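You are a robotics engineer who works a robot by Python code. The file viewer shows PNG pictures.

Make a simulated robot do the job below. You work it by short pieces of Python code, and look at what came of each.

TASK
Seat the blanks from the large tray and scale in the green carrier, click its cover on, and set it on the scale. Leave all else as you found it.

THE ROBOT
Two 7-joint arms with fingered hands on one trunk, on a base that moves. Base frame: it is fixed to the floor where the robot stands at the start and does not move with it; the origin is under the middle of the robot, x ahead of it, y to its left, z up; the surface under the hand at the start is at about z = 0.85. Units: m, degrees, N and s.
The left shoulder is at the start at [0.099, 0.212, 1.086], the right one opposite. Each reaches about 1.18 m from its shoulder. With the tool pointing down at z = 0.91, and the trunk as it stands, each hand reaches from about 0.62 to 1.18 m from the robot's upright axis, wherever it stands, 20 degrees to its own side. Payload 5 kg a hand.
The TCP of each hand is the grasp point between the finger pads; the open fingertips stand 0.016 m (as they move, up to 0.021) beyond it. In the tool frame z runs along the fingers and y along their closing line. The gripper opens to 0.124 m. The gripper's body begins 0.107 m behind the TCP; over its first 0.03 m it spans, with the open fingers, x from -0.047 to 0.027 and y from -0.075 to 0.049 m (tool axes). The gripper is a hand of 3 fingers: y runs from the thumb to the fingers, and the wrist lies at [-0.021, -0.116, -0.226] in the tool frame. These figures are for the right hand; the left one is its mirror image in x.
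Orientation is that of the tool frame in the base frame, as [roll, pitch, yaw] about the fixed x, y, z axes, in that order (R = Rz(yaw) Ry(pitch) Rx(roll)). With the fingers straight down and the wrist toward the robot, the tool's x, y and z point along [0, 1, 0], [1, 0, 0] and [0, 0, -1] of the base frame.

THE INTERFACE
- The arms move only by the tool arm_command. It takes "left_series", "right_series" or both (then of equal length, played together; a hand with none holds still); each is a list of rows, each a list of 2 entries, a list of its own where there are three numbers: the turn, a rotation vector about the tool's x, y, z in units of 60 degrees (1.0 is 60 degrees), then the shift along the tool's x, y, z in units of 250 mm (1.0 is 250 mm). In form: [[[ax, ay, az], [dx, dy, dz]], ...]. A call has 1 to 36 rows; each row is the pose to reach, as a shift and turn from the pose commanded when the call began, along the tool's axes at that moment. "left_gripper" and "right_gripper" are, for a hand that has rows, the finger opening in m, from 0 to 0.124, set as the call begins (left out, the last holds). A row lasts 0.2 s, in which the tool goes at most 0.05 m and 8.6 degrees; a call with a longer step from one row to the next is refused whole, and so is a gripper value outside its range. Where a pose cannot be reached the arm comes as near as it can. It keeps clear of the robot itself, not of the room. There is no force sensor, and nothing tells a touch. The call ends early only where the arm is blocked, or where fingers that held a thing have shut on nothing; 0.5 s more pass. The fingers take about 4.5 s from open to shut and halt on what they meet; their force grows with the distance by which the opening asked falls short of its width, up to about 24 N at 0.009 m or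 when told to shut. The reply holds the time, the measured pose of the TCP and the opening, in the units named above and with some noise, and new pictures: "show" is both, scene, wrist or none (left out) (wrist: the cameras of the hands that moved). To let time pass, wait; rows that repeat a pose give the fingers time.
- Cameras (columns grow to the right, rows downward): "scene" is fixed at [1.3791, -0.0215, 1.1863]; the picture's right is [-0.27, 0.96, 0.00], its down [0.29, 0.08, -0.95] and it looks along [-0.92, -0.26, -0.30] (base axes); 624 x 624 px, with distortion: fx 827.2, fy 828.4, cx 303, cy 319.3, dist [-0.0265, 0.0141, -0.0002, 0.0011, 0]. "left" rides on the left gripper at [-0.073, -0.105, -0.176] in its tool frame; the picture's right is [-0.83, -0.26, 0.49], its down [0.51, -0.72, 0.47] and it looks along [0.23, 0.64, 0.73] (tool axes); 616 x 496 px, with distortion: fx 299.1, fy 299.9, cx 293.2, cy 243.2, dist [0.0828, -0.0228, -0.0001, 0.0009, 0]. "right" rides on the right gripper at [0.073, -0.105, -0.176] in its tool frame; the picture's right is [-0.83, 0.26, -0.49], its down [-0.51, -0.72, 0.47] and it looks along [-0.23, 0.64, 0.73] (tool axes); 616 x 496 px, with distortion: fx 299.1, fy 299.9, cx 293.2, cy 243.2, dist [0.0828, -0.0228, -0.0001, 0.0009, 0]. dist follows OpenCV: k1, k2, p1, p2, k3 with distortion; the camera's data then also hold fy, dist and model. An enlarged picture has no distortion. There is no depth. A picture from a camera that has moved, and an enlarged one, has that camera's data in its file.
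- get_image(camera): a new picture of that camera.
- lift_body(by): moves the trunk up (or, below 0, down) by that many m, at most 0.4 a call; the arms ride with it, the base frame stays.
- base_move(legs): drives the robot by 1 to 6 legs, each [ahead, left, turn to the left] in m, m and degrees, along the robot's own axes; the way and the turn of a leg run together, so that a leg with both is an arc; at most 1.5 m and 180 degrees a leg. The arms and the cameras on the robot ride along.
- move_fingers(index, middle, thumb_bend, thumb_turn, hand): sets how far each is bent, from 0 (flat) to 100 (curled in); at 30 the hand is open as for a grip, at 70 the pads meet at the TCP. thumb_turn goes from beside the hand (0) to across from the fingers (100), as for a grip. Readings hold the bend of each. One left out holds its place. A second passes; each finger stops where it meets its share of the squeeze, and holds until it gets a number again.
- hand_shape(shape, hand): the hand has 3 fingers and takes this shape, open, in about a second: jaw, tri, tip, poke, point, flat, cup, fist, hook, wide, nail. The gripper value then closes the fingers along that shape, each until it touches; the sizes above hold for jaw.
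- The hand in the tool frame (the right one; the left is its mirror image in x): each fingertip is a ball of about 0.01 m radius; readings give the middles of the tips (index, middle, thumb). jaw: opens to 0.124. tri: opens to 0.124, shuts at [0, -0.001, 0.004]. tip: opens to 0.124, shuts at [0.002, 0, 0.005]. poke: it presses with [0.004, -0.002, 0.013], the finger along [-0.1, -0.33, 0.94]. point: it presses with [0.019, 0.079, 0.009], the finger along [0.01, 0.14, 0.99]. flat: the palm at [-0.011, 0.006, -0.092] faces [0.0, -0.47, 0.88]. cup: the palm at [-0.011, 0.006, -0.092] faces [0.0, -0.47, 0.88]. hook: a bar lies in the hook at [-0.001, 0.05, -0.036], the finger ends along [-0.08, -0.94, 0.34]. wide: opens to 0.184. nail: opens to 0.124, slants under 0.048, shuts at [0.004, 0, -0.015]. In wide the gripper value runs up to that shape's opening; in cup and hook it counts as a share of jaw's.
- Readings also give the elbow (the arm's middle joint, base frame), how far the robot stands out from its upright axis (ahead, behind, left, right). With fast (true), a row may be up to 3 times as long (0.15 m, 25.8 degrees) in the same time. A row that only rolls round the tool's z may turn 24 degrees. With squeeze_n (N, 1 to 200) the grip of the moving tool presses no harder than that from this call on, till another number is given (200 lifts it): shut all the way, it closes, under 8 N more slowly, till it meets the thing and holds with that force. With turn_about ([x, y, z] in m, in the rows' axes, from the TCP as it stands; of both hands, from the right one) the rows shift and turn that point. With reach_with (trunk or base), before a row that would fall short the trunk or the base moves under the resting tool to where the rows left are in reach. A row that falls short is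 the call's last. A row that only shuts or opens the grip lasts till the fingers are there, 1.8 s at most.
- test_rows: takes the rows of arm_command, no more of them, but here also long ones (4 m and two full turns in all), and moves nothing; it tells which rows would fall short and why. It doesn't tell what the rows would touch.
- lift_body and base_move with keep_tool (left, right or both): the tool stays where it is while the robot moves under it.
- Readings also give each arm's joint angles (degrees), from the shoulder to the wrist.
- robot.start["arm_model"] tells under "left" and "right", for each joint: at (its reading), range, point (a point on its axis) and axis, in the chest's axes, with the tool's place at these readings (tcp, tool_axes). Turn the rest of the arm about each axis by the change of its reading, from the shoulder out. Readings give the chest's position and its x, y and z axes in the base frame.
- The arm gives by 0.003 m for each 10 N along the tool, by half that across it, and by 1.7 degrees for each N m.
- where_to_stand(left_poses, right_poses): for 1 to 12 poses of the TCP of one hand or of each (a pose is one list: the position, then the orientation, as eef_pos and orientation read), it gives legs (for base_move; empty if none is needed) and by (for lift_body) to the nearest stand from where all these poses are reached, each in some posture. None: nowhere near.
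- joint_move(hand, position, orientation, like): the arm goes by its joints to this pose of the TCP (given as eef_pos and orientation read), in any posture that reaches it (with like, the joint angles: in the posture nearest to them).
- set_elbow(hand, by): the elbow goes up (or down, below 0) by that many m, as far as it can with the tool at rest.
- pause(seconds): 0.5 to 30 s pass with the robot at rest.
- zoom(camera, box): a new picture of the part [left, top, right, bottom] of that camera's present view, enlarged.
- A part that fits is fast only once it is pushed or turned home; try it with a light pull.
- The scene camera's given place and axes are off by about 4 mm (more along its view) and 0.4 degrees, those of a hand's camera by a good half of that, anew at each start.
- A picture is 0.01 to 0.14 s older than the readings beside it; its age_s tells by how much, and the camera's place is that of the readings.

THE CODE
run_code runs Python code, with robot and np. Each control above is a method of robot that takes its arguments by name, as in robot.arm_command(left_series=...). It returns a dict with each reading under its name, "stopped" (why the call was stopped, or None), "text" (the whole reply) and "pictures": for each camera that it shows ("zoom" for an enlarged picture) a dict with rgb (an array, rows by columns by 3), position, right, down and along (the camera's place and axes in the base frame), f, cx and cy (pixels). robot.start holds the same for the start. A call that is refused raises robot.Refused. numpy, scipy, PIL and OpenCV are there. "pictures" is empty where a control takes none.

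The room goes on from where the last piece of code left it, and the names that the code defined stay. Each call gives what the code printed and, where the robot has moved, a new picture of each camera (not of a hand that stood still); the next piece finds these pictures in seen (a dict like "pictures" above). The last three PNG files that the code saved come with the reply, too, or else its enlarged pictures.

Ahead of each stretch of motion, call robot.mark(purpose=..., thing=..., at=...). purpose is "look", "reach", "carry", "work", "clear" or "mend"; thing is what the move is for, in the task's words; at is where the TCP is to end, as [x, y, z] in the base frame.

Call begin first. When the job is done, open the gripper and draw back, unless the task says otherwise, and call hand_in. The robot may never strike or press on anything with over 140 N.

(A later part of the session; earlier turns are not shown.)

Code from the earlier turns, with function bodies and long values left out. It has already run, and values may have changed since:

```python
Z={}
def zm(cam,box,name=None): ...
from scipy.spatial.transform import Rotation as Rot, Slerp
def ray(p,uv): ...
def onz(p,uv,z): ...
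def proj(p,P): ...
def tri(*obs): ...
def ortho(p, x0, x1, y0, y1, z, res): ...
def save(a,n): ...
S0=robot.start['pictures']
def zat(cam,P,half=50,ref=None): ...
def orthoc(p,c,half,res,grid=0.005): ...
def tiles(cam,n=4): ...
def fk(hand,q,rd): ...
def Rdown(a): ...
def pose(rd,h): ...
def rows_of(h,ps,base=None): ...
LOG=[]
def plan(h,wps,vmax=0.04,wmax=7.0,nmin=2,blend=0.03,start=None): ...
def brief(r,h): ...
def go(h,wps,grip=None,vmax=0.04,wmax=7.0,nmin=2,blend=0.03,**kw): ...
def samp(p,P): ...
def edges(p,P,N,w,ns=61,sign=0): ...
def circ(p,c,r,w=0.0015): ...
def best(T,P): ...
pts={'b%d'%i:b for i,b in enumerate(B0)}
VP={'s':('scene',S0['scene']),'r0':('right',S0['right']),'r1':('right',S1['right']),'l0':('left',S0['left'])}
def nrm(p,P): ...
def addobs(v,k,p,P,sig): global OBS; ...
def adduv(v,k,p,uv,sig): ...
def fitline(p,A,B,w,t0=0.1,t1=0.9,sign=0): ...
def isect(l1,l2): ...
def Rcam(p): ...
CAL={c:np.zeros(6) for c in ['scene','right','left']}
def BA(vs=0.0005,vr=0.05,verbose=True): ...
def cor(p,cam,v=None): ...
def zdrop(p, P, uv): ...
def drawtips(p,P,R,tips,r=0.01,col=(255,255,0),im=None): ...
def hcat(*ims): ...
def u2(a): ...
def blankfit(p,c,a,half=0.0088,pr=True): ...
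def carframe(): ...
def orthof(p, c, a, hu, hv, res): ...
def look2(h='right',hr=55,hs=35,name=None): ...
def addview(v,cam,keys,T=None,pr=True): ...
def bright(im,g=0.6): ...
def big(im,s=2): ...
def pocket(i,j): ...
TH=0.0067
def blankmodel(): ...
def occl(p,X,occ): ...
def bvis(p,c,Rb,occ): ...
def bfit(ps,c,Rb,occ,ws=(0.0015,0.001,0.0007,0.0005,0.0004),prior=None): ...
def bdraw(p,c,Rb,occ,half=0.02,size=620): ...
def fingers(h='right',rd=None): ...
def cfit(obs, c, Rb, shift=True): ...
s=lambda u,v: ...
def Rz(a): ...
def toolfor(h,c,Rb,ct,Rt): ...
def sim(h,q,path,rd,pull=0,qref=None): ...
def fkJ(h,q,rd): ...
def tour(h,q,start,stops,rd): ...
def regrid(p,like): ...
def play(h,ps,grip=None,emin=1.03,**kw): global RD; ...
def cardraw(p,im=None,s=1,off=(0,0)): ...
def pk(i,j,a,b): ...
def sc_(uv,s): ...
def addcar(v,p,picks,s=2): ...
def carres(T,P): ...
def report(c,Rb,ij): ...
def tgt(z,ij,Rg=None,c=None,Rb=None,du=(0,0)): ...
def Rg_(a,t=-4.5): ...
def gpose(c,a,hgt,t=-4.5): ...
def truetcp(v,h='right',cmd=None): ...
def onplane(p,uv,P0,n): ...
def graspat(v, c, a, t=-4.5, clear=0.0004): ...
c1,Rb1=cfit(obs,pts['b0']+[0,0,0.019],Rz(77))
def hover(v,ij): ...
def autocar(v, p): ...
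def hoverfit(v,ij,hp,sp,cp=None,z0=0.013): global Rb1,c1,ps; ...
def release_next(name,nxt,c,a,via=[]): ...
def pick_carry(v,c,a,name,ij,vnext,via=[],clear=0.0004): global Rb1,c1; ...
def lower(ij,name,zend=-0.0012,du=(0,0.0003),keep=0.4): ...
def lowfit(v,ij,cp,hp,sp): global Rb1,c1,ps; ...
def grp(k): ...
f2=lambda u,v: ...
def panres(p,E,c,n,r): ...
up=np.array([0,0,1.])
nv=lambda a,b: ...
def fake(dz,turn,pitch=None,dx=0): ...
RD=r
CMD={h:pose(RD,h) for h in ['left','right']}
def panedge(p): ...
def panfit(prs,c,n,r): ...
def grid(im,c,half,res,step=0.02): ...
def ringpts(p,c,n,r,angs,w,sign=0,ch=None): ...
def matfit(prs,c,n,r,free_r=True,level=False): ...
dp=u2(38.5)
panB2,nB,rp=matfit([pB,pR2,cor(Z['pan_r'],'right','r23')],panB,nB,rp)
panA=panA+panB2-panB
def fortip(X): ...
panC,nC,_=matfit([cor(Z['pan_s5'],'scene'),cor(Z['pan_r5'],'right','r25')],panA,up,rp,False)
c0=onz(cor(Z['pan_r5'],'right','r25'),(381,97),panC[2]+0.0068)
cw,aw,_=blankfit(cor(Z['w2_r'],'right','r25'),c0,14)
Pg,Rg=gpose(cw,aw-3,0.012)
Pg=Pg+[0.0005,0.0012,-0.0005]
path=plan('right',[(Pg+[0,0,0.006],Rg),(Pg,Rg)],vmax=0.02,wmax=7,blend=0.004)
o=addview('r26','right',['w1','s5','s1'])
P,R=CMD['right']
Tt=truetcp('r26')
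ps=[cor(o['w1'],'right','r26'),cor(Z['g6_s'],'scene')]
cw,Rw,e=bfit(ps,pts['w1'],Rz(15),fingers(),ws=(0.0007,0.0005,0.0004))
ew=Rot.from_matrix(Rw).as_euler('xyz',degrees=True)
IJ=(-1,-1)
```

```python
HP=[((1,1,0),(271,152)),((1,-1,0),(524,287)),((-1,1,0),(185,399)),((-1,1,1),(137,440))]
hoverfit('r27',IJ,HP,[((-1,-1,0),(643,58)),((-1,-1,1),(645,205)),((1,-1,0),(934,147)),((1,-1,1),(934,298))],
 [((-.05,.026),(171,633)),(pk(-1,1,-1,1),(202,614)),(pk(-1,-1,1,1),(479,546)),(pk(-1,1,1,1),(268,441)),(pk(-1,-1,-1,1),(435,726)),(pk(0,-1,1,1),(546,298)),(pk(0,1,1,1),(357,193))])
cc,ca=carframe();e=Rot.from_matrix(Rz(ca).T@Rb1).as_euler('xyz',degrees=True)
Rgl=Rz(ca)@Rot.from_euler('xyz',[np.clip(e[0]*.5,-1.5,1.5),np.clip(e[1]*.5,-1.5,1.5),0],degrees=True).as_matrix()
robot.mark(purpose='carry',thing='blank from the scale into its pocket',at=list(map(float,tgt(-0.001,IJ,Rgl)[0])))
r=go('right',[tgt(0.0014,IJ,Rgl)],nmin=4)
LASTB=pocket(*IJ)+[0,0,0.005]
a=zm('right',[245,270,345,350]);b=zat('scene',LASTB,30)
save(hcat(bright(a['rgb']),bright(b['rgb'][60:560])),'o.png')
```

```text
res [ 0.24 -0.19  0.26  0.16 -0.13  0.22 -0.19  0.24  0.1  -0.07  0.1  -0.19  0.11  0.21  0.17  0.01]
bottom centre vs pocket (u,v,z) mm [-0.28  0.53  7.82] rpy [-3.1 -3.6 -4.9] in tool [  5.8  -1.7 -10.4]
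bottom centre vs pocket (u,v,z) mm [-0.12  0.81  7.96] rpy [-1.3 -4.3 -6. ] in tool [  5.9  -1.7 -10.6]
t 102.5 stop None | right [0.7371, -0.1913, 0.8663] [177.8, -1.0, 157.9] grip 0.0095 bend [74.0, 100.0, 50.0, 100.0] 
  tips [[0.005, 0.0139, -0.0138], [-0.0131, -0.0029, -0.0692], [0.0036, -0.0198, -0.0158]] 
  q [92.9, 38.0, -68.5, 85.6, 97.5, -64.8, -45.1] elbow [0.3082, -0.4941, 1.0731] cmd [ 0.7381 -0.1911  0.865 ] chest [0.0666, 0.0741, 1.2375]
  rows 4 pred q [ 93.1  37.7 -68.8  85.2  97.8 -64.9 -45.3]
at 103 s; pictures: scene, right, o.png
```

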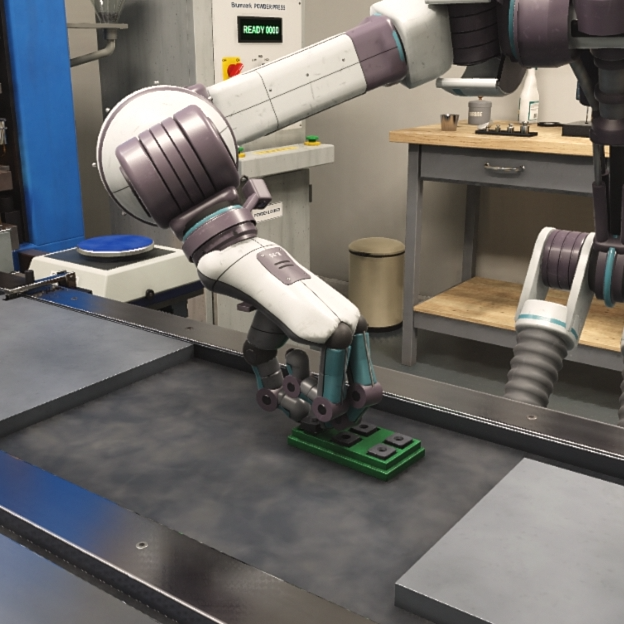

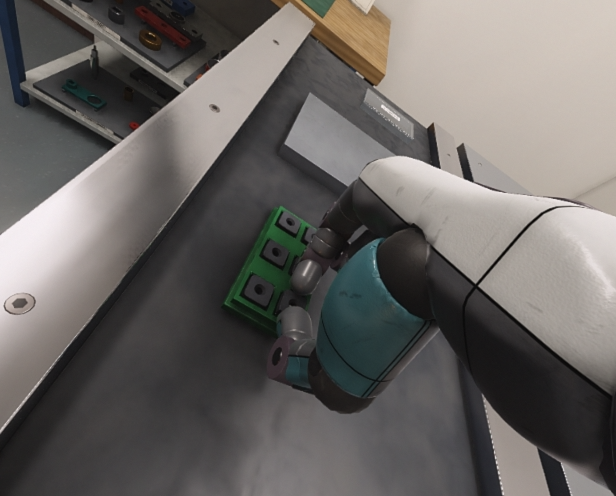

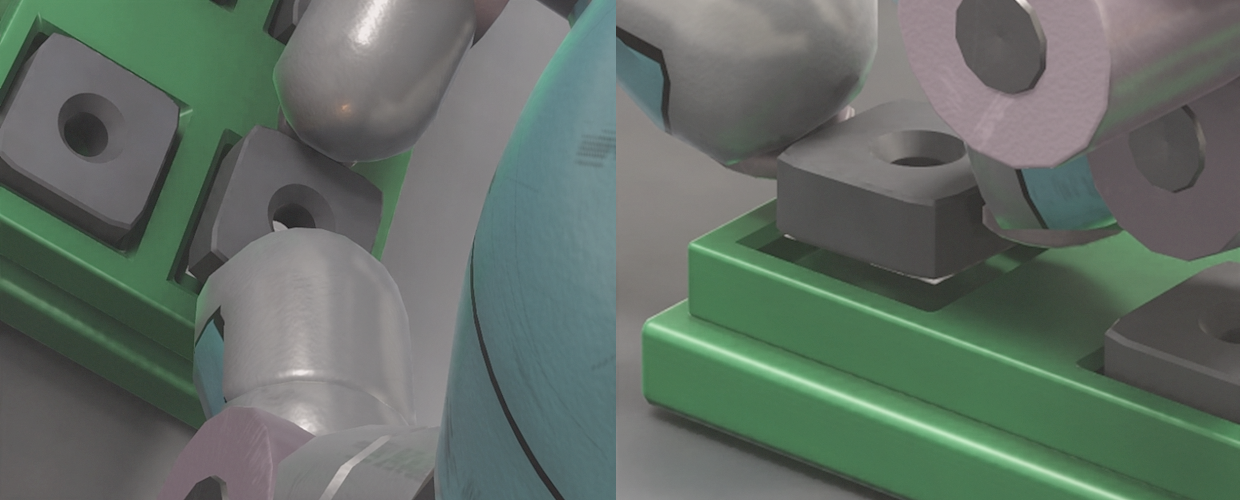

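```python
lowfit('r28',IJ,[(pk(-1,-1,-1,1),(166,280)),(pk(-1,-1,1,1),(225,128)),(pk(-1,1,1,1),(43,16)),(pk(-1,1,-1,-1),(131,258)),(pk(-1,1,1,-1),(193,108))],
HP,[((-1,-1,0),(777,158)),((-1,-1,1),(777,232)),((1,-1,0),(935,206)),((1,-1,1),(935,281))])
cc,ca=carframe();off=Rz(ca).T@(c1+Rb1@[0,0,-TH]-pocket(*IJ));assert abs(off[:2]).max()<0.0015
P,R=CMD['right'];d=-Rz(ca)@np.r_[off[:2],0]
r=play('right',[(P+d+[0,0,-off[2]+0.0004],R),(P+d+[0,0,-off[2]-0.0011],R)])
a=zm('right',[245,270,345,350]);b=zat('scene',LASTB,30)
save(hcat(bright(a['rgb']),bright(b['rgb'][60:560])),'o.png')
```

```text
res [ 0.12 -0.3   0.14 -0.1  -0.12  0.13 -0.17  0.14 -0.09  0.08 -0.09 -0.2   0.05  0.23  0.02 -0.05]
bottom centre vs pocket (u,v,z) mm [0.16 0.61 0.87] rpy [-2.2 -1.3  1.1] in tool [  6.5  -1.5 -10. ]
bottom centre vs pocket (u,v,z) mm [0.13 0.63 0.94] rpy [-2.1 -0.9  0.5] in tool [  6.5  -1.4 -10. ]
t 103.1 stop None | right [0.7389, -0.1904, 0.8639] [177.8, -1.0, 157.9] grip 0.0098 bend [74.0, 100.0, 50.0, 100.0] 
  tips [[0.005, 0.0139, -0.0138], [-0.0131, -0.0029, -0.0692], [0.0036, -0.0198, -0.0158]] 
  q [92.8, 37.8, -68.5, 85.2, 97.5, -64.8, -45.4] elbow [0.3086, -0.4923, 1.0713] cmd [ 0.7386 -0.1915  0.8629] chest [0.0663, 0.074, 1.2375]
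  rows 2 pred q [ 92.9  37.7 -68.6  85.   97.6 -65.  -45.6]
at 103 s; pictures: scene, o.png
```

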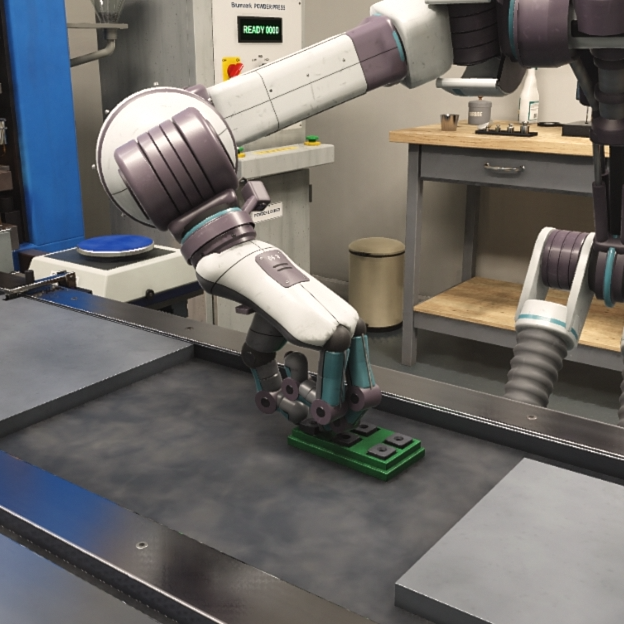

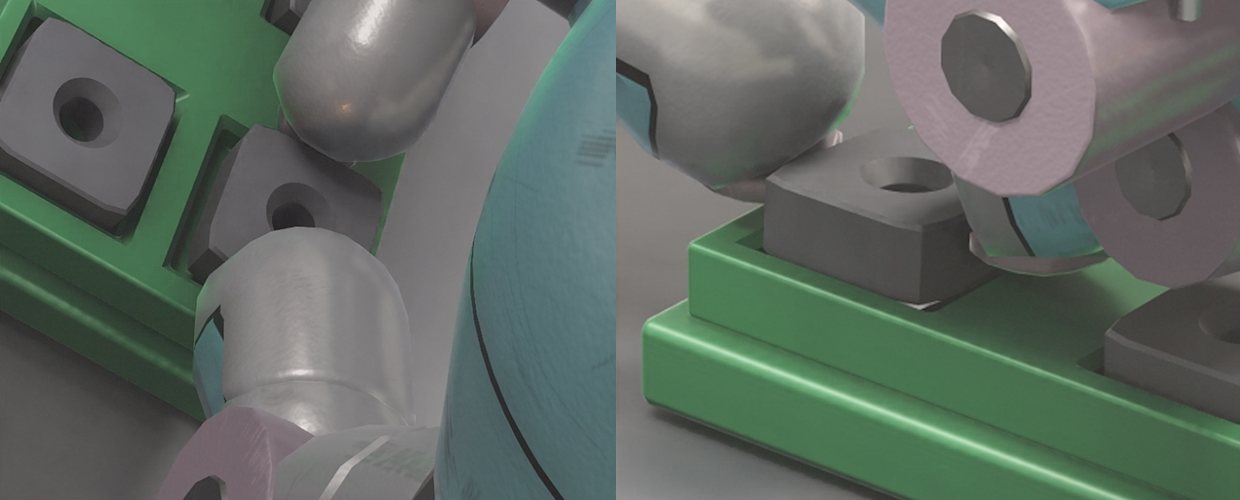

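```python
lowfit('r29',IJ,[(pk(-1,-1,-1,1),(162,265)),(pk(-1,-1,1,1),(222,114)),(pk(-1,1,-1,-1),(126,242)),(pk(-1,1,1,-1),(189,93))],
HP,[((-1,-1,0),(765,181)),((-1,-1,1),(764,256)),((1,-1,0),(920,230)),((1,-1,1),(920,305))])
kc=np.mean([pts['k'+k] for k in 'ABCD'],0);print(kc)
for t in [0,12]:
    print(t);tour('left',RD['left_joint angles'],CMD['left'],[('cover long',kc+[0,0,.004],Rg_(-23.5,t)),('carup',[.736,-.152,.9],Rg_(-114.5,t)),('car',[.736,-.152,.875],Rg_(-114.5,t))],RD)
o=sim('left',RD['left_joint angles'],plan('left',[(kc+[0,0,.004],Rg_(-23.5,0))]),RD);print(fk('left',o[-1][0],RD)[2])
o=sim('left',o[-1][0],plan('left',[([.736,-.152,.875],Rg_(-114.5,0))],start=(kc+[0,0,.004],Rg_(-23.5,0))),RD);print(fk('left',o[-1][0],RD)[2])
# the bench at the left
pl=cor(VP['l2'][1],'left','l2');pr=cor(VP['r22'][1],'right','r22');p6=cor(VP['r6'][1],'right','r6');pl0=cor(S0['left'],'left','l0')
X,e=tri((pl,(169,380)),(pr,(282,66)),(p6,(375,39)));print('bench corner',X,e)
print(onz(pl,(152,495),X[2]),onz(pl0,(157,335),X[2]),onz(pl0,(100,495),X[2]))
save(np.hstack([ortho(p,0.2,1.3,0.0,1.0,X[2],0.002) for p in (pl0,pr)]),'o2.png')
```

```text
res [ 0.11 -0.31  0.17 -0.13 -0.17  0.08 -0.17  0.11 -0.22  0.12 -0.18 -0.22  0.12  0.23  0.05 -0.03]
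bottom centre vs pocket (u,v,z) mm [-0.   -1.05 -0.87] rpy [-2.8 -1.4  0.8] in tool [  5.6  -1.6 -10.3]
bottom centre vs pocket (u,v,z) mm [ 0.04 -1.04 -0.93] rpy [-4.4  0.   0.1] in tool [  5.8  -1.4 -10.2]
[0.9694 0.1866 0.8658]
0
cover long [ 73.  38. -29.  82.  43. -72.  10.] elbow [0.5  0.46 0.97] lowest [0.5  0.46 0.97] err 0.0
carup [ 83.  17. -44.  81.  79. -90. -52.] elbow [0.55 0.28 0.98] lowest [0.52 0.41 0.97] err 0.0
car [ 82.  17. -45.  80.  78. -89. -53.] elbow [0.55 0.28 0.97] lowest [0.55 0.28 0.97] err 0.0
12
cover long [ 80.  34. -32.  72.  46. -83.   7.] elbow [0.53 0.43 1.  ] lowest [0.53 0.43 1.  ] err 0.0
carup [ 86.  14. -48.  81.  70. -96. -48.] elbow [0.56 0.25 1.  ] lowest [0.55 0.36 0.99] err 0.0
car [ 84.  15. -48.  80.  70. -95. -49.] elbow [0.55 0.26 0.99] lowest [0.55 0.26 0.99] err 0.0
[[0.1177 0.1924 1.2281]
 [0.1402 0.2732 1.2281]
 [0.2409 0.3363 1.1477]
 [0.5009 0.4626 0.9748]
 [0.6341 0.4081 0.9983]
 [0.8717 0.2523 1.0953]
 [0.9021 0.2391 1.0514]]
[[ 0.1177  0.1924  1.2281]
 [ 0.1402  0.2732  1.2281]
 [ 0.258   0.2846  1.1469]
 [ 0.5465  0.2823  0.9732]
 [ 0.6469  0.1795  0.9984]
 [ 0.8034 -0.0555  1.1005]
 [ 0.7897 -0.0856  1.0566]]
bench corner [1.1028 0.4863 0.8204] [0.0025277073353584525, 0.0006225792039843035, 0.0019905570879807707]
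[0.923  0.5728 0.8204] [0.9524 0.5495 0.8204] [0.7464 0.6479 0.8204]
at 103 s; pictures: o.png, o2.png
```

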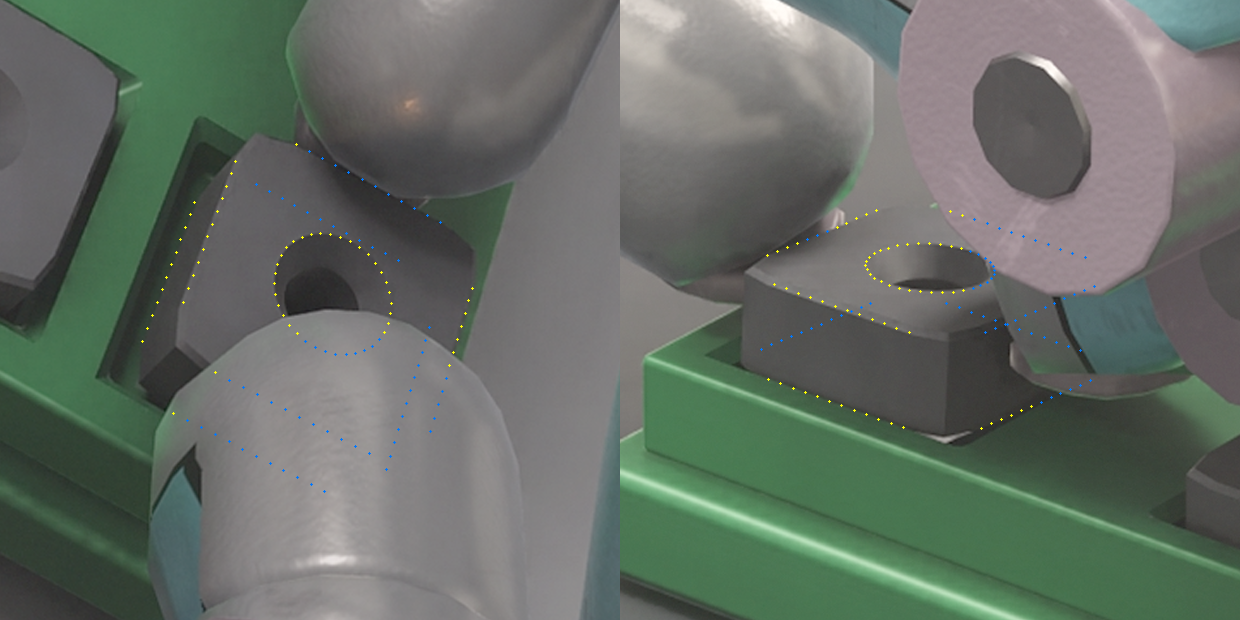

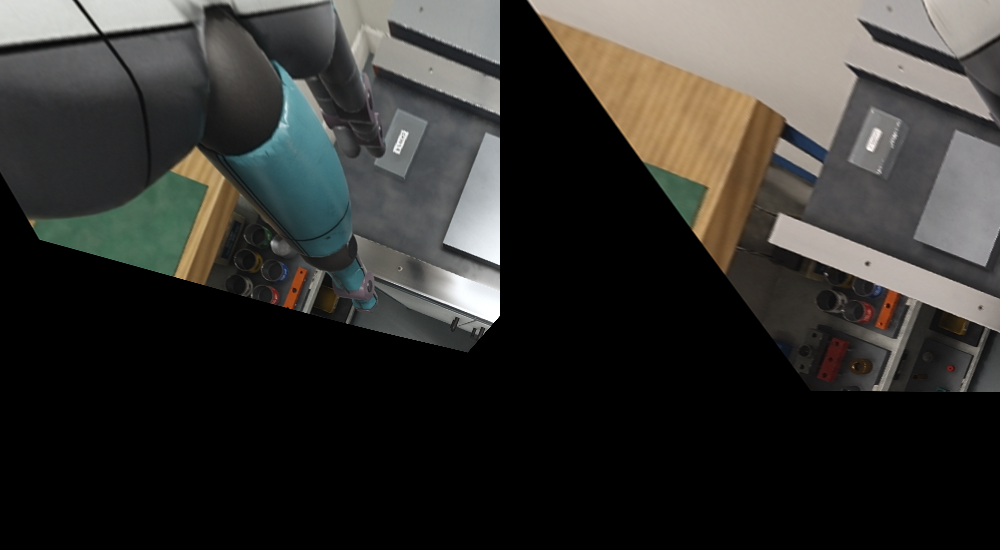

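```python
def play2(paths,grips={},emin={'right':1.03,'left':0.95},**kw):
    global RD
    n=max(len(p) for p in paths.values());a={}
    for h,ps in paths.items():
        ps=ps+[ps[-1]]*(n-len(ps));o=sim(h,RD[h+'_joint angles'],ps,RD);E=np.array([x[1] for x in o])
        assert E[:,2].min()>emin[h],('elbow low',h,E[E[:,2].argmin()])
        assert max(x[2] for x in o[2:] or o)<0.003,('reach',h,np.round(o[-1][0]))
        a[h+'_series']=rows_of(h,ps)
        if h in grips: a[h+'_gripper']=float(grips[h])
    r=robot.arm_command(**a,**kw);RD=r
    for h,ps in paths.items():
        CMD[h]=(np.array(ps[-1][0]),ps[-1][1])
        if r['stopped'] and 'measured' in r['stopped']: CMD[h]=pose(r,h)
        LOG.append((h,CMD[h],r));brief(r,h)
    print([l for l in r['text'].split('\n') if 'reach' in l or 'short' in l])
    if r['stopped']: print(r['text']);raise RuntimeError(r['stopped'])
    return r
P,R=CMD['right'];P=P+u2(ca+90)*0.0009
r=play('right',[(P,R)])
b0_=zat('scene',LASTB,30)
robot.mark(purpose='clear',thing='last blank in its pocket',at=list(map(float,P+[0,0,0.022])))
r=play('right',[(P,R)],grip=0.026)
b=zat('scene',LASTB,30);save(hcat(bright(b0_['rgb']),bright(b['rgb'])),'o.png')
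c,rr,e=circ(cor(b,'scene'),pocket(*IJ)+[0,0,0.003],0.0042,0.002);print(Rz(ca).T@(c-pocket(*IJ)),rr,e)
assert np.linalg.norm((c-pocket(*IJ))[:2])<0.0016 and e<0.1
cc,ca=carframe();park=cc-u2(ca)*0.23+[0,0,0.065]
Lh=kc+[0,0,0.045]
robot.mark(purpose='reach',thing='cover of the carrier',at=list(map(float,kc+[0,0,0.005])))
r=play2({'right':plan('right',[(P+[0,0,0.045],R),(park,Rdown(60))],nmin=13),'left':plan('left',[(Lh+[0,0,0.03],Rdown(-23.4)),(Lh,Rdown(-23.4))],nmin=13)},grips={'right':0.026})
Z['carn']=zm('scene',[280,375,432,515]);save(Z['carn']['rgb'],'o2.png')
```

```text
t 103.6 stop None | right [0.7377, -0.1911, 0.8642] [177.8, -1.0, 157.9] grip 0.0098 bend [74.0, 100.0, 50.0, 100.0] 
  tips [[0.005, 0.0139, -0.0138], [-0.0131, -0.0029, -0.0692], [0.0036, -0.0198, -0.0158]] 
  q [92.7, 37.9, -68.5, 85.4, 97.4, -64.7, -45.3] elbow [0.3053, -0.4875, 1.0707] cmd [ 0.7378 -0.1911  0.8629] chest [0.0665, 0.0741, 1.2375]
  rows 1 pred q [ 92.8  37.7 -68.6  85.1  97.6 -65.  -45.5]
t 105.1 stop None | right [0.737, -0.1906, 0.863] [177.8, -1.0, 157.9] grip 0.0269 bend [72.0, 93.0, 50.0, 100.0] 
  tips [[0.0039, 0.023, -0.0141], [-0.0127, -0.0038, -0.0571], [0.0026, -0.024, -0.0172]] 
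  q [92.7, 37.9, -68.5, 85.5, 97.3, -64.7, -45.2] elbow [0.3071, -0.4921, 1.0713] cmd [ 0.7378 -0.1911  0.8629] chest [0.0665, 0.0741, 1.2375]
  rows 1 pred q [ 92.8  37.7 -68.5  85.1  97.6 -65.  -45.4]
[-0.0005 -0.0001  0.003 ] 0.004153385807532443 0.023641136416123216
t 108.2 stop None | right [0.6397, -0.362, 0.9336] [179.8, 0.0, 150.1] grip 0.0269 bend [72.0, 93.0, 50.0, 100.0] 
  tips [[0.0039, 0.023, -0.0141], [-0.0127, -0.0038, -0.0571], [0.0026, -0.024, -0.0172]] 
  q [92.5, 58.2, -63.4, 96.0, 102.8, -68.3, -45.3] elbow [0.1697, -0.5779, 1.1235] cmd [ 0.6401 -0.3617  0.9324] chest [0.0657, 0.0739, 1.2381]
t 108.2 stop None | left [0.9696, 0.1842, 0.9094] [179.6, 0.0, 66.4] grip 0.1238 bend [30.0, 30.0, 30.0, 97.0] 
  tips [[-0.0087, 0.07, 0.0035], [0.0164, 0.0717, 0.0054], [0.0, -0.072, 0.0018]] 
  q [77.1, 40.6, -33.2, 83.0, 46.9, -73.1, 12.4] elbow [0.5116, 0.48, 1.0053] cmd [0.9694 0.1866 0.9108] chest [0.0657, 0.0739, 1.2381]
[]
at 108 s; pictures: scene, right, left, o.png, o2.png
```

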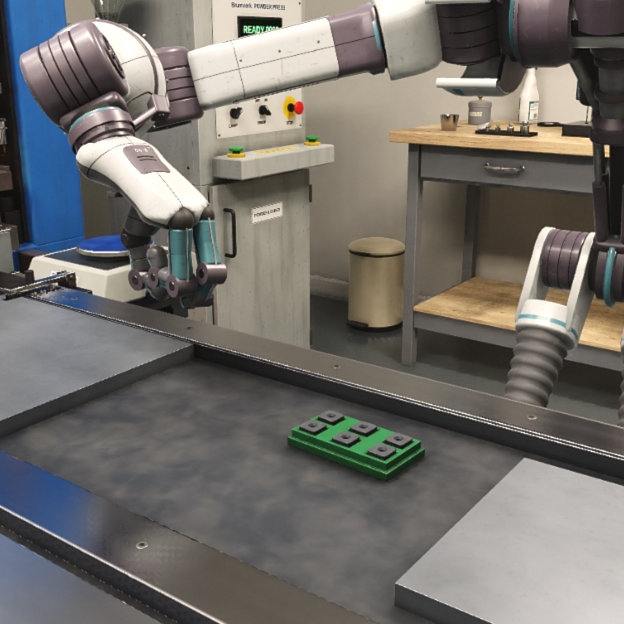

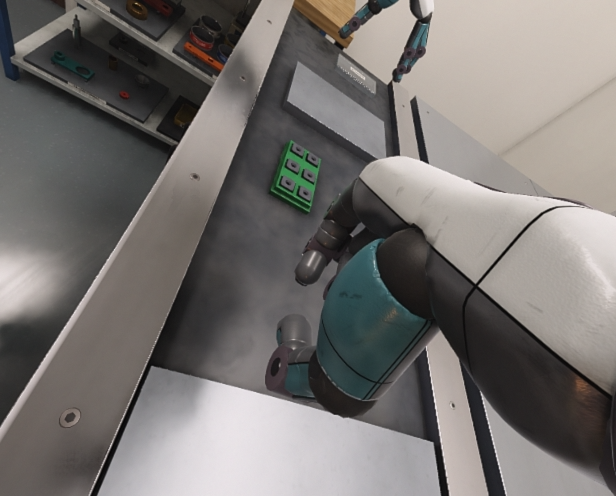

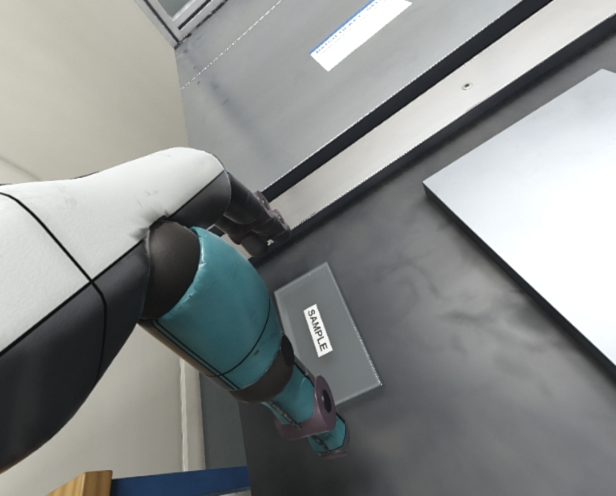

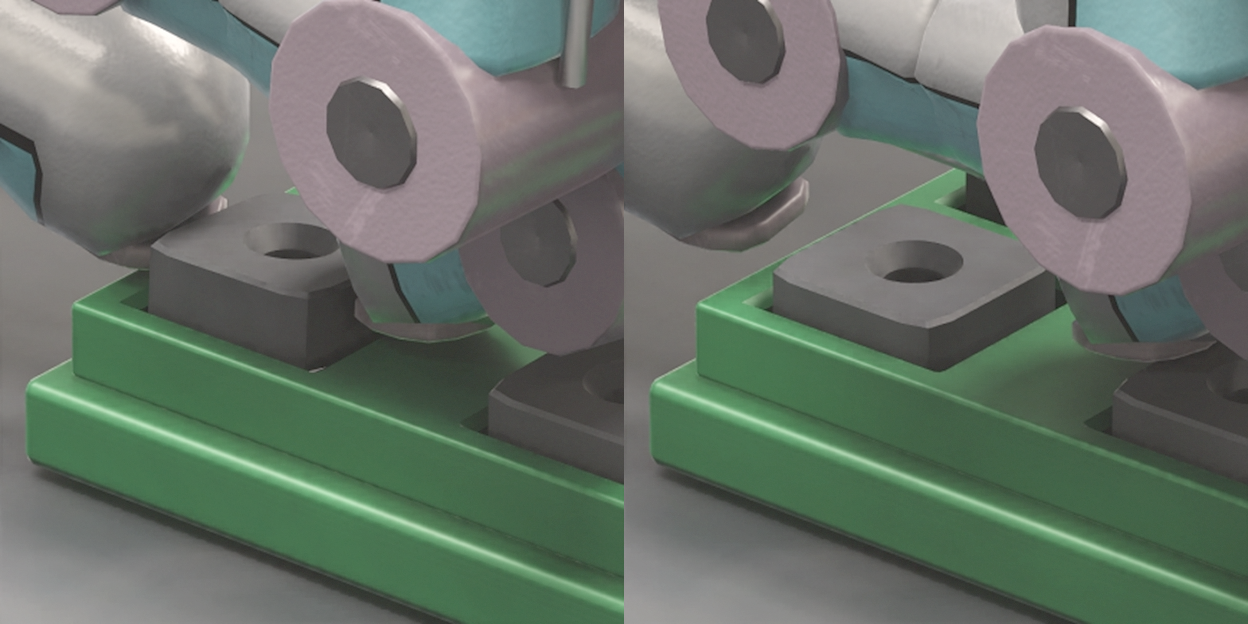

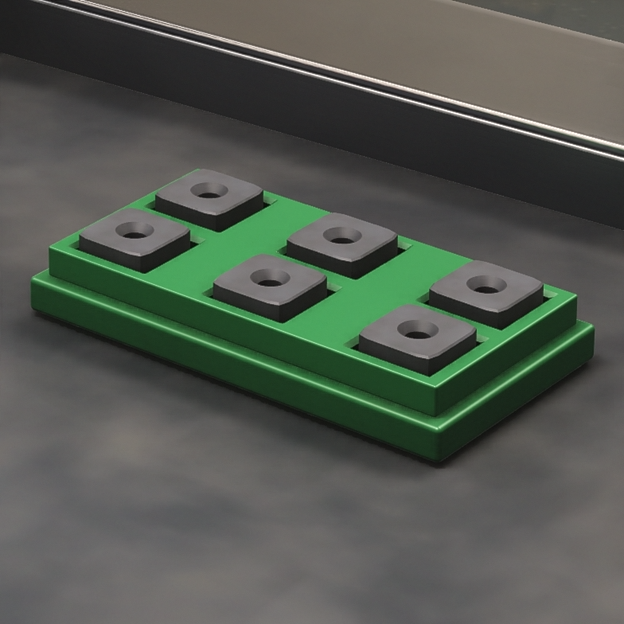

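```python
addview('l3','left',['s6']);addview('r30','right',['s0','s1','s4'])
Z['l3_cov']=zm('left',[250,255,410,415]);Z['r30_cov']=zm('right',[325,10,425,100]);Z['r30_car']=zm('right',[248,135,348,215])
Z['l3_all']=zm('left',[200,190,420,470])
P,R=pose(RD,'left');tips=RD['left_fingertips']
save(big(bright(Z['l3_cov']['rgb'],.8)),'o.png')
save(hcat(drawtips(cor(Z['r30_cov'],'right'),P,R,tips),drawtips(cor(Z['l3_all'],'left'),P,R,tips)),'o2.png')
save(cardraw(cor(Z['r30_car'],'right'),s=2),'o3.png')
```

```text
l3 s6 off [-1.42 -0.24] r 1.98 e 0.03 False
r30 s0 off [-0.17  0.45] r 2.34 e 0.03 True
r30 s1 off [-0.1   0.05] r 2.29 e 0.06 True
r30 s4 off [0.17 1.75] r 2.4 e 0.0 True
at 108 s; pictures: o.png, o2.png, o3.png
```

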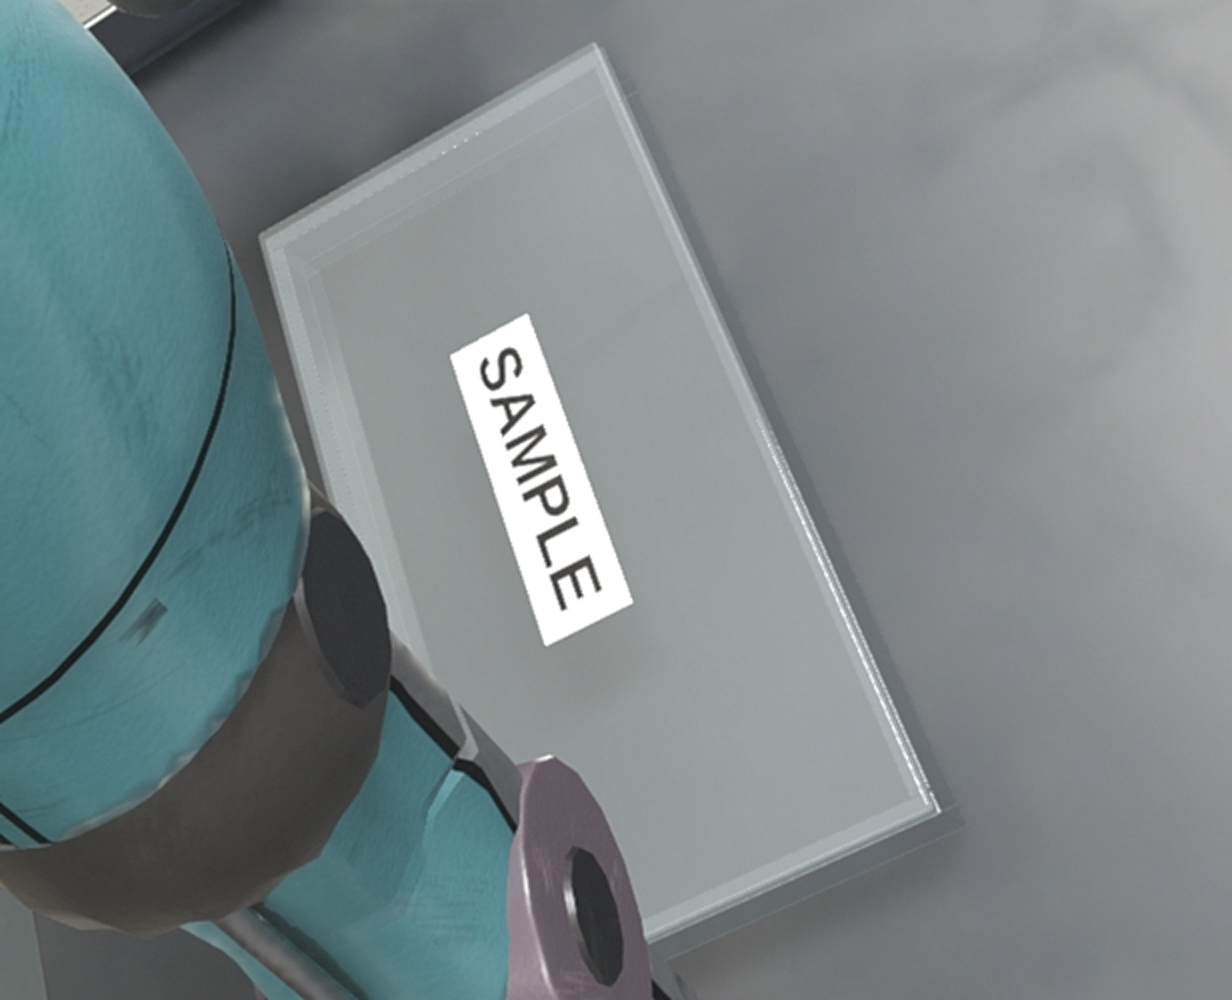

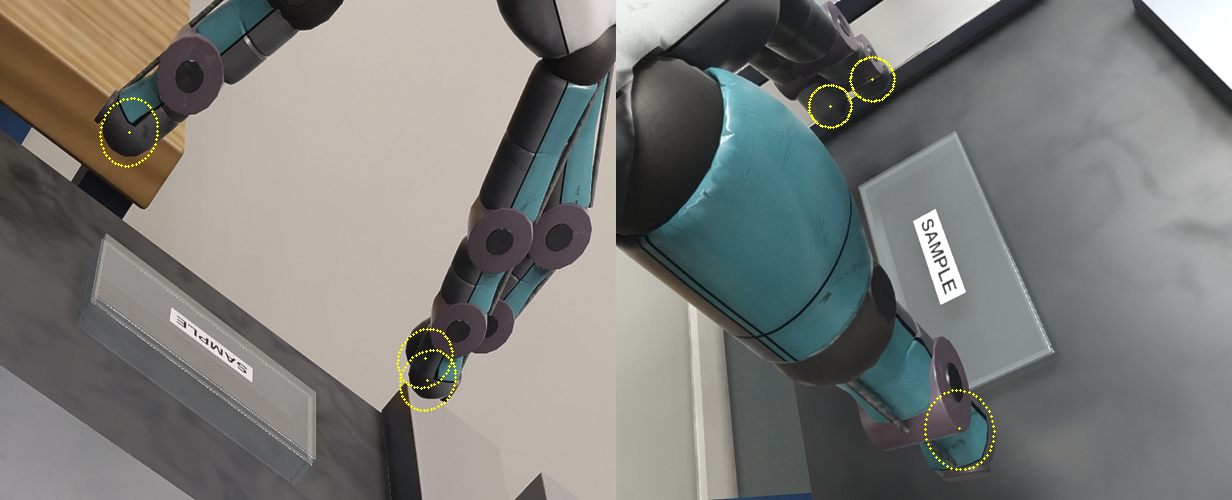

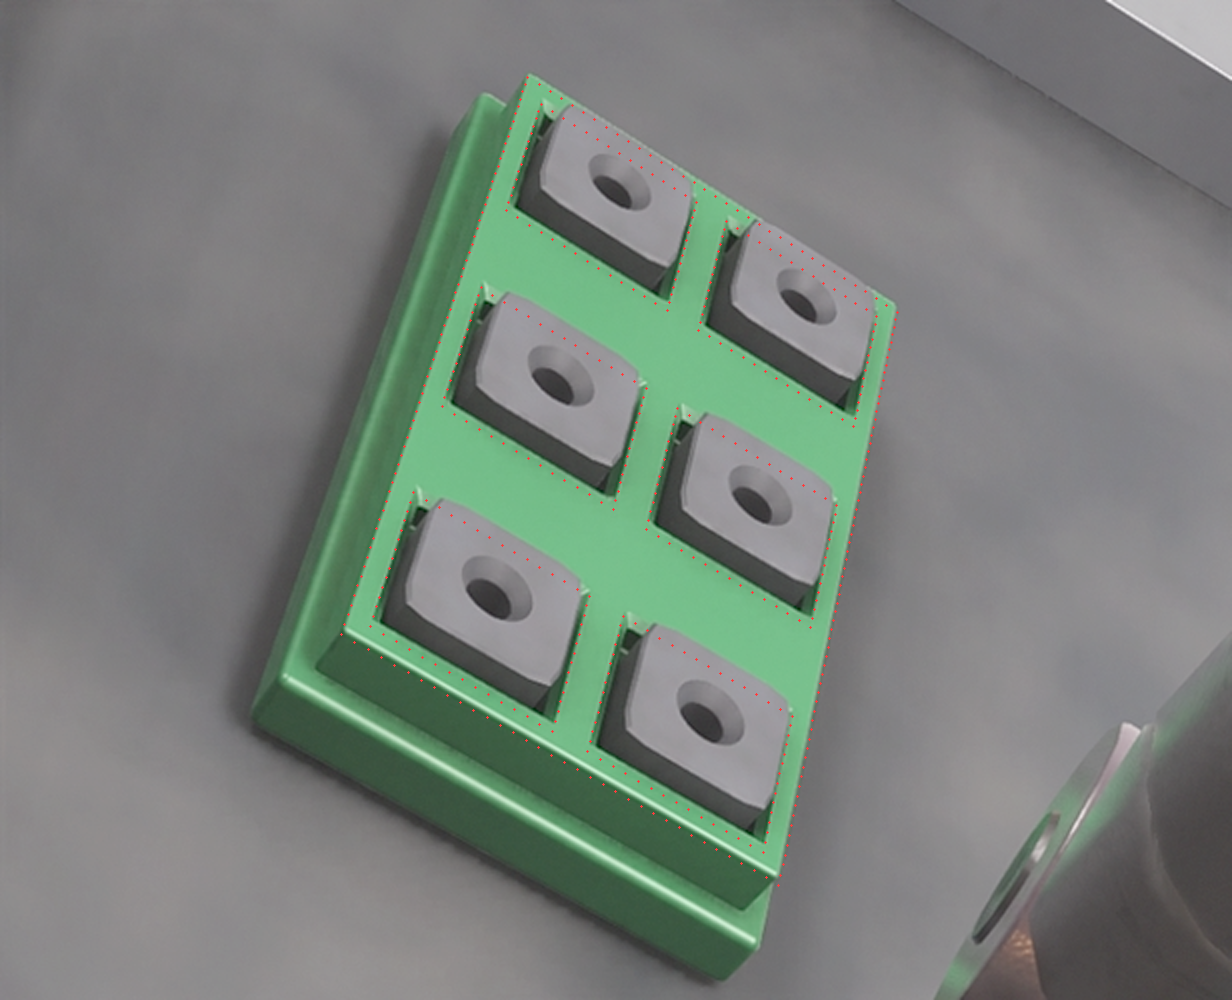

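```python
for k,uv in dict(kA=(259,236),kB=(597,42),kC=(938,808),k1=(450,355),k2=(527,313),k3=(633,602),k4=(546,646)).items(): adduv('l3',k,Z['l3_cov'],sc_(uv,2),0.0007)
addcar('r30',Z['r30_car'],[((.05,.026),(528,73)),((.05,-.026),(896,304)),((-.05,.026),(344,627)),((-.05,-.026),(777,878))])
for k,uv in dict(kD=(106,234),kA=(316,393),k3=(169,325),k4=(173,307),k1=(253,367),k2=(251,383)).items(): adduv('r30',k,Z['r30_cov'],uv,0.001)
BA(0.001,0.08,verbose=False)
def covframe():
    c=np.mean([pts['k'+k] for k in 'ABCD'],0);d=pts['kA']+pts['kB']-pts['kC']-pts['kD'];return c,np.degrees(np.arctan2(d[1],d[0]))
kc,ka=covframe();P,R=CMD['left'];Tt=truetcp('l3','left');print(kc,ka,'true-cmd',Tt-P,'read-cmd',pose(RD,'left')[0]-P,'fk',fk('left',RD['left_joint angles'],RD)[0]-P,CAL['left'])
KL={k:Rz(ka).T@(pts[k]-kc) for k in ['kA','kB','kC','kD','k1','k2','k3','k4']};print(KL)
pl=cor(Z['l3_all'],'left','l3');pr=cor(Z['r30_cov'],'right','r30')
for nm,a,b in [('index',(872-616,78),(437,374)),('thumb',(962-616,436),(131,127))]:
    X,e=tri((pl,a),(pr,b));print(nm,R.T@(X-P),e)
print('belt',zdrop(cor(Z['l3_cov'],'left','l3'),pts['kC'],sc_((963,825),2)),zdrop(pr,pts['kB'],(296,484)))
```

```text
[0.9699 0.1873 0.8653] -23.264747315400722 true-cmd [-0.0016 -0.0009 -0.002 ] read-cmd [ 0.0002 -0.0024 -0.0014] fk [-0.0006 -0.0032 -0.0018] [-0.0011 -0.0007  0.0053  0.0027 -0.002  -0.0003]
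{'kA': array([0.0529, 0.0288, 0.    ]), 'kB': array([ 0.0523, -0.0288,  0.    ]), 'kC': array([-0.0531, -0.0289,  0.    ]), 'kD': array([-0.0522,  0.0289,  0.    ]), 'k1': array([0.0205, 0.0066, 0.    ]), 'k2': array([ 0.0205, -0.0056,  0.    ]), 'k3': array([-0.0197, -0.0055,  0.    ]), 'k4': array([-0.0197,  0.0066,  0.    ])}
index [-0.0112  0.0724  0.0028] [0.0009305343776782521, 0.0009305343776785824]
thumb [-0.0018 -0.0716  0.0034] [0.00116932970238326, 0.0011693297023832744]
belt (np.float64(0.8553710552802066), array([ 0.9911, -1.9738])) (np.float64(0.8538837596848703), array([-0.9865, -0.8272]))
at 108 s; pictures: none, as the robot has not moved
```

```python
OFFL=np.array([-0.001,-0.0018,-0.0012])
Rk=Rdown(ka)@Rot.from_euler('xy',[-1.2,3],degrees=True).as_matrix()
Pk=np.r_[kc[:2],0.8637]-Rk@[0.002,-0.0005,0.006]-OFFL;print(Pk)
robot.mark(purpose='reach',thing='cover of the carrier',at=list(map(float,Pk)))
r=play2({'left':plan('left',[(Pk+[0,0,0.018],Rk),(Pk,Rk)],vmax=0.012,blend=0.008)},grips={'left':0.124})
def lookk(n):
    Z[n+'_l']=zm('left',[200,190,420,470]);Z[n+'_r']=zm('right',[318,35,418,115])
    save(hcat(bright(Z[n+'_r']['rgb'],.8),bright(Z[n+'_l']['rgb'],.8)),n+'.png')
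lookk('k1')
r=play2({'left':[CMD['left']]},grips={'left':0.09},squeeze_n=8)
lookk('k2')
```

```text
[0.9703 0.1868 0.8708]
t 109.8 stop None | left [0.9716, 0.1843, 0.8713] [178.4, -3.0, 66.4] grip 0.1238 bend [30.0, 30.0, 30.0, 97.0] 
  tips [[-0.0087, 0.07, 0.0035], [0.0164, 0.0717, 0.0054], [0.0, -0.072, 0.0018]] 
  q [74.4, 40.3, -34.4, 83.1, 42.6, -69.3, 12.9] elbow [0.5051, 0.4784, 0.9885] cmd [0.9703 0.1868 0.8708] chest [0.0657, 0.0737, 1.238]
[]
t 111.0 stop None | left [0.9718, 0.1851, 0.8707] [178.3, -3.0, 66.4] grip 0.1027 bend [37.0, 38.0, 37.0, 98.0] 
  tips [[-0.008, 0.06, 0.0055], [0.0152, 0.06, 0.0049], [-0.0003, -0.0598, 0.0042]] 
  q [74.4, 40.3, -34.3, 83.2, 42.6, -69.4, 12.9] elbow [0.5051, 0.4784, 0.9885] cmd [0.9703 0.1868 0.8708] chest [0.0654, 0.0737, 1.2381]
[]
at 111 s; pictures: scene, left, k1.png, k2.png
```

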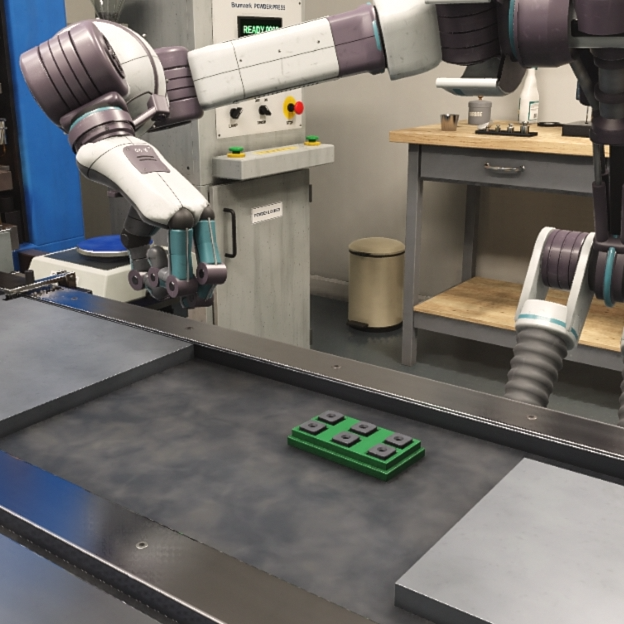

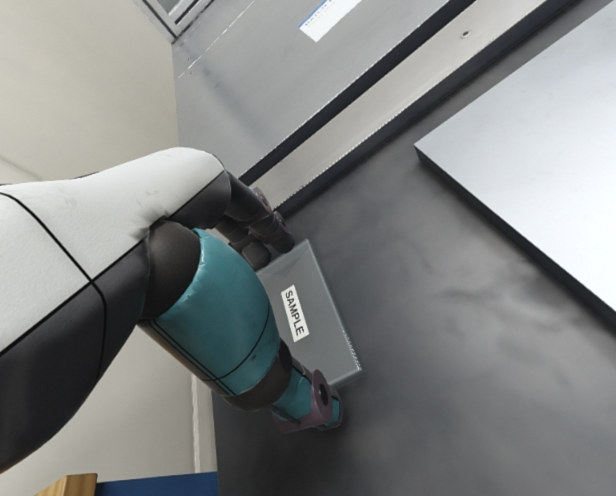

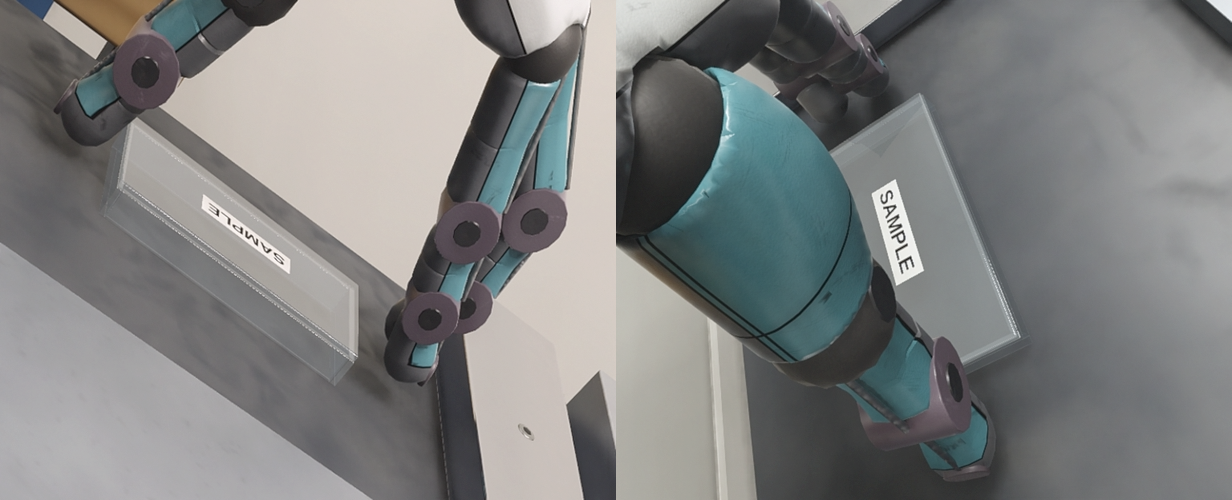

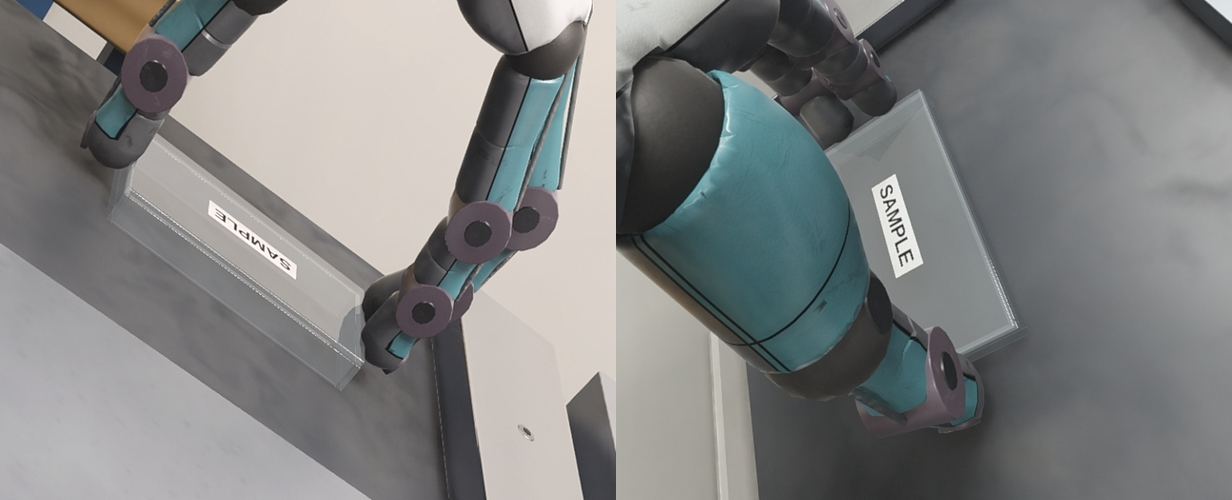

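```python
cc,ca=carframe()
robot.mark(purpose='carry',thing='cover onto the green carrier',at=list(map(float,cc+[0,0,0.012])))
P,R=CMD['left']
r=play2({'left':[(P+[0,0,z],R) for z in [0.003,0.010,0.020,0.030,0.037]]})
Z['k3_l']=zm('left',[230,225,410,400]);Z['k3_r']=zm('right',[328,20,428,100]);VP['l4']=('left',Z['k3_l'])
save(hcat(bright(Z['k3_r']['rgb'],.8),bright(Z['k3_l']['rgb'],.8)),'k3.png')
```

```text
t 112.1 stop stopped in row 5 (left hand): the held thing left the tool; the commanded pose is now the measured one | left [0.9709, 0.184, 0.9023] [178.5, -3.1, 66.6] grip 0.0861 bend [41.0, 41.0, 43.0, 99.0] 
  tips [[-0.0085, 0.0543, 0.0052], [0.0147, 0.0543, 0.0044], [-0.0001, -0.0545, 0.0023]] 
  q [76.2, 40.6, -33.8, 84.2, 43.4, -72.1, 12.9] elbow [0.509, 0.4763, 0.9998] cmd [0.9709 0.184  0.9023] chest [0.0655, 0.0736, 1.2381]
[]
t: 112.1
left_eef_pos: [0.9709, 0.184, 0.9023]
left_orientation: [178.5, -3.1, 66.6]
left_grip_width: 0.0861
left_shape: jaw
left_bend: [41.0, 41.0, 43.0, 99.0]
left_fingertips: [[-0.0085, 0.0543, 0.0052], [0.0147, 0.0543, 0.0044], [-0.0001, -0.0545, 0.0023]]
left_joint angles: [76.2, 40.6, -33.8, 84.2, 43.4, -72.1, 12.9]
left_elbow: [0.509, 0.4763, 0.9998]
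right_eef_pos: [0.6397, -0.3621, 0.9336]
right_orientation: [179.8, 0.0, 150.1]
right_grip_width: 0.0269
right_shape: nail
right_bend: [72.0, 93.0, 50.0, 100.0]
right_fingertips: [[0.0039, 0.023, -0.0141], [-0.0127, -0.0038, -0.0571], [0.0026, -0.024, -0.0172]]
right_joint angles: [92.5, 58.2, -63.5, 96.0, 102.8, -68.3, -45.3]
right_elbow: [0.1697, -0.5779, 1.1235]
left joints allow a turn about the tool's z of: [110.0, -90.0]
trunk travel left (down, up): [-0.423, 0.14]
robot x, y, heading: [0.0095, 0.0924, -15.8]
stands out: [0.99, 0.262, 0.602, 0.692]
chest position: [0.0655, 0.0736, 1.2381]
chest axes: [[0.8505, -0.2374, -0.4694], [0.2689, 0.9632, 0.0001], [0.4521, -0.1263, 0.883]]
stopped in row 5 (left hand): the held thing left the tool; the commanded pose is now the measured one
Traceback (most recent call last):
  File "code78", line 4, in <module>
    r=play2({'left':[(P+[0,0,z],R) for z in [0.003,0.010,0.020,0.030,0.037]]})
  File "code74", line 16, in play2
    if r['stopped']: print(r['text']);raise RuntimeError(r['stopped'])
                                      ^^^^^^^^^^^^^^^^^^^^^^^^^^^^^^^^
RuntimeError: stopped in row 5 (left hand): the held thing left the tool; the commanded pose is now the measured one
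at 112 s; pictures: scene, left
```

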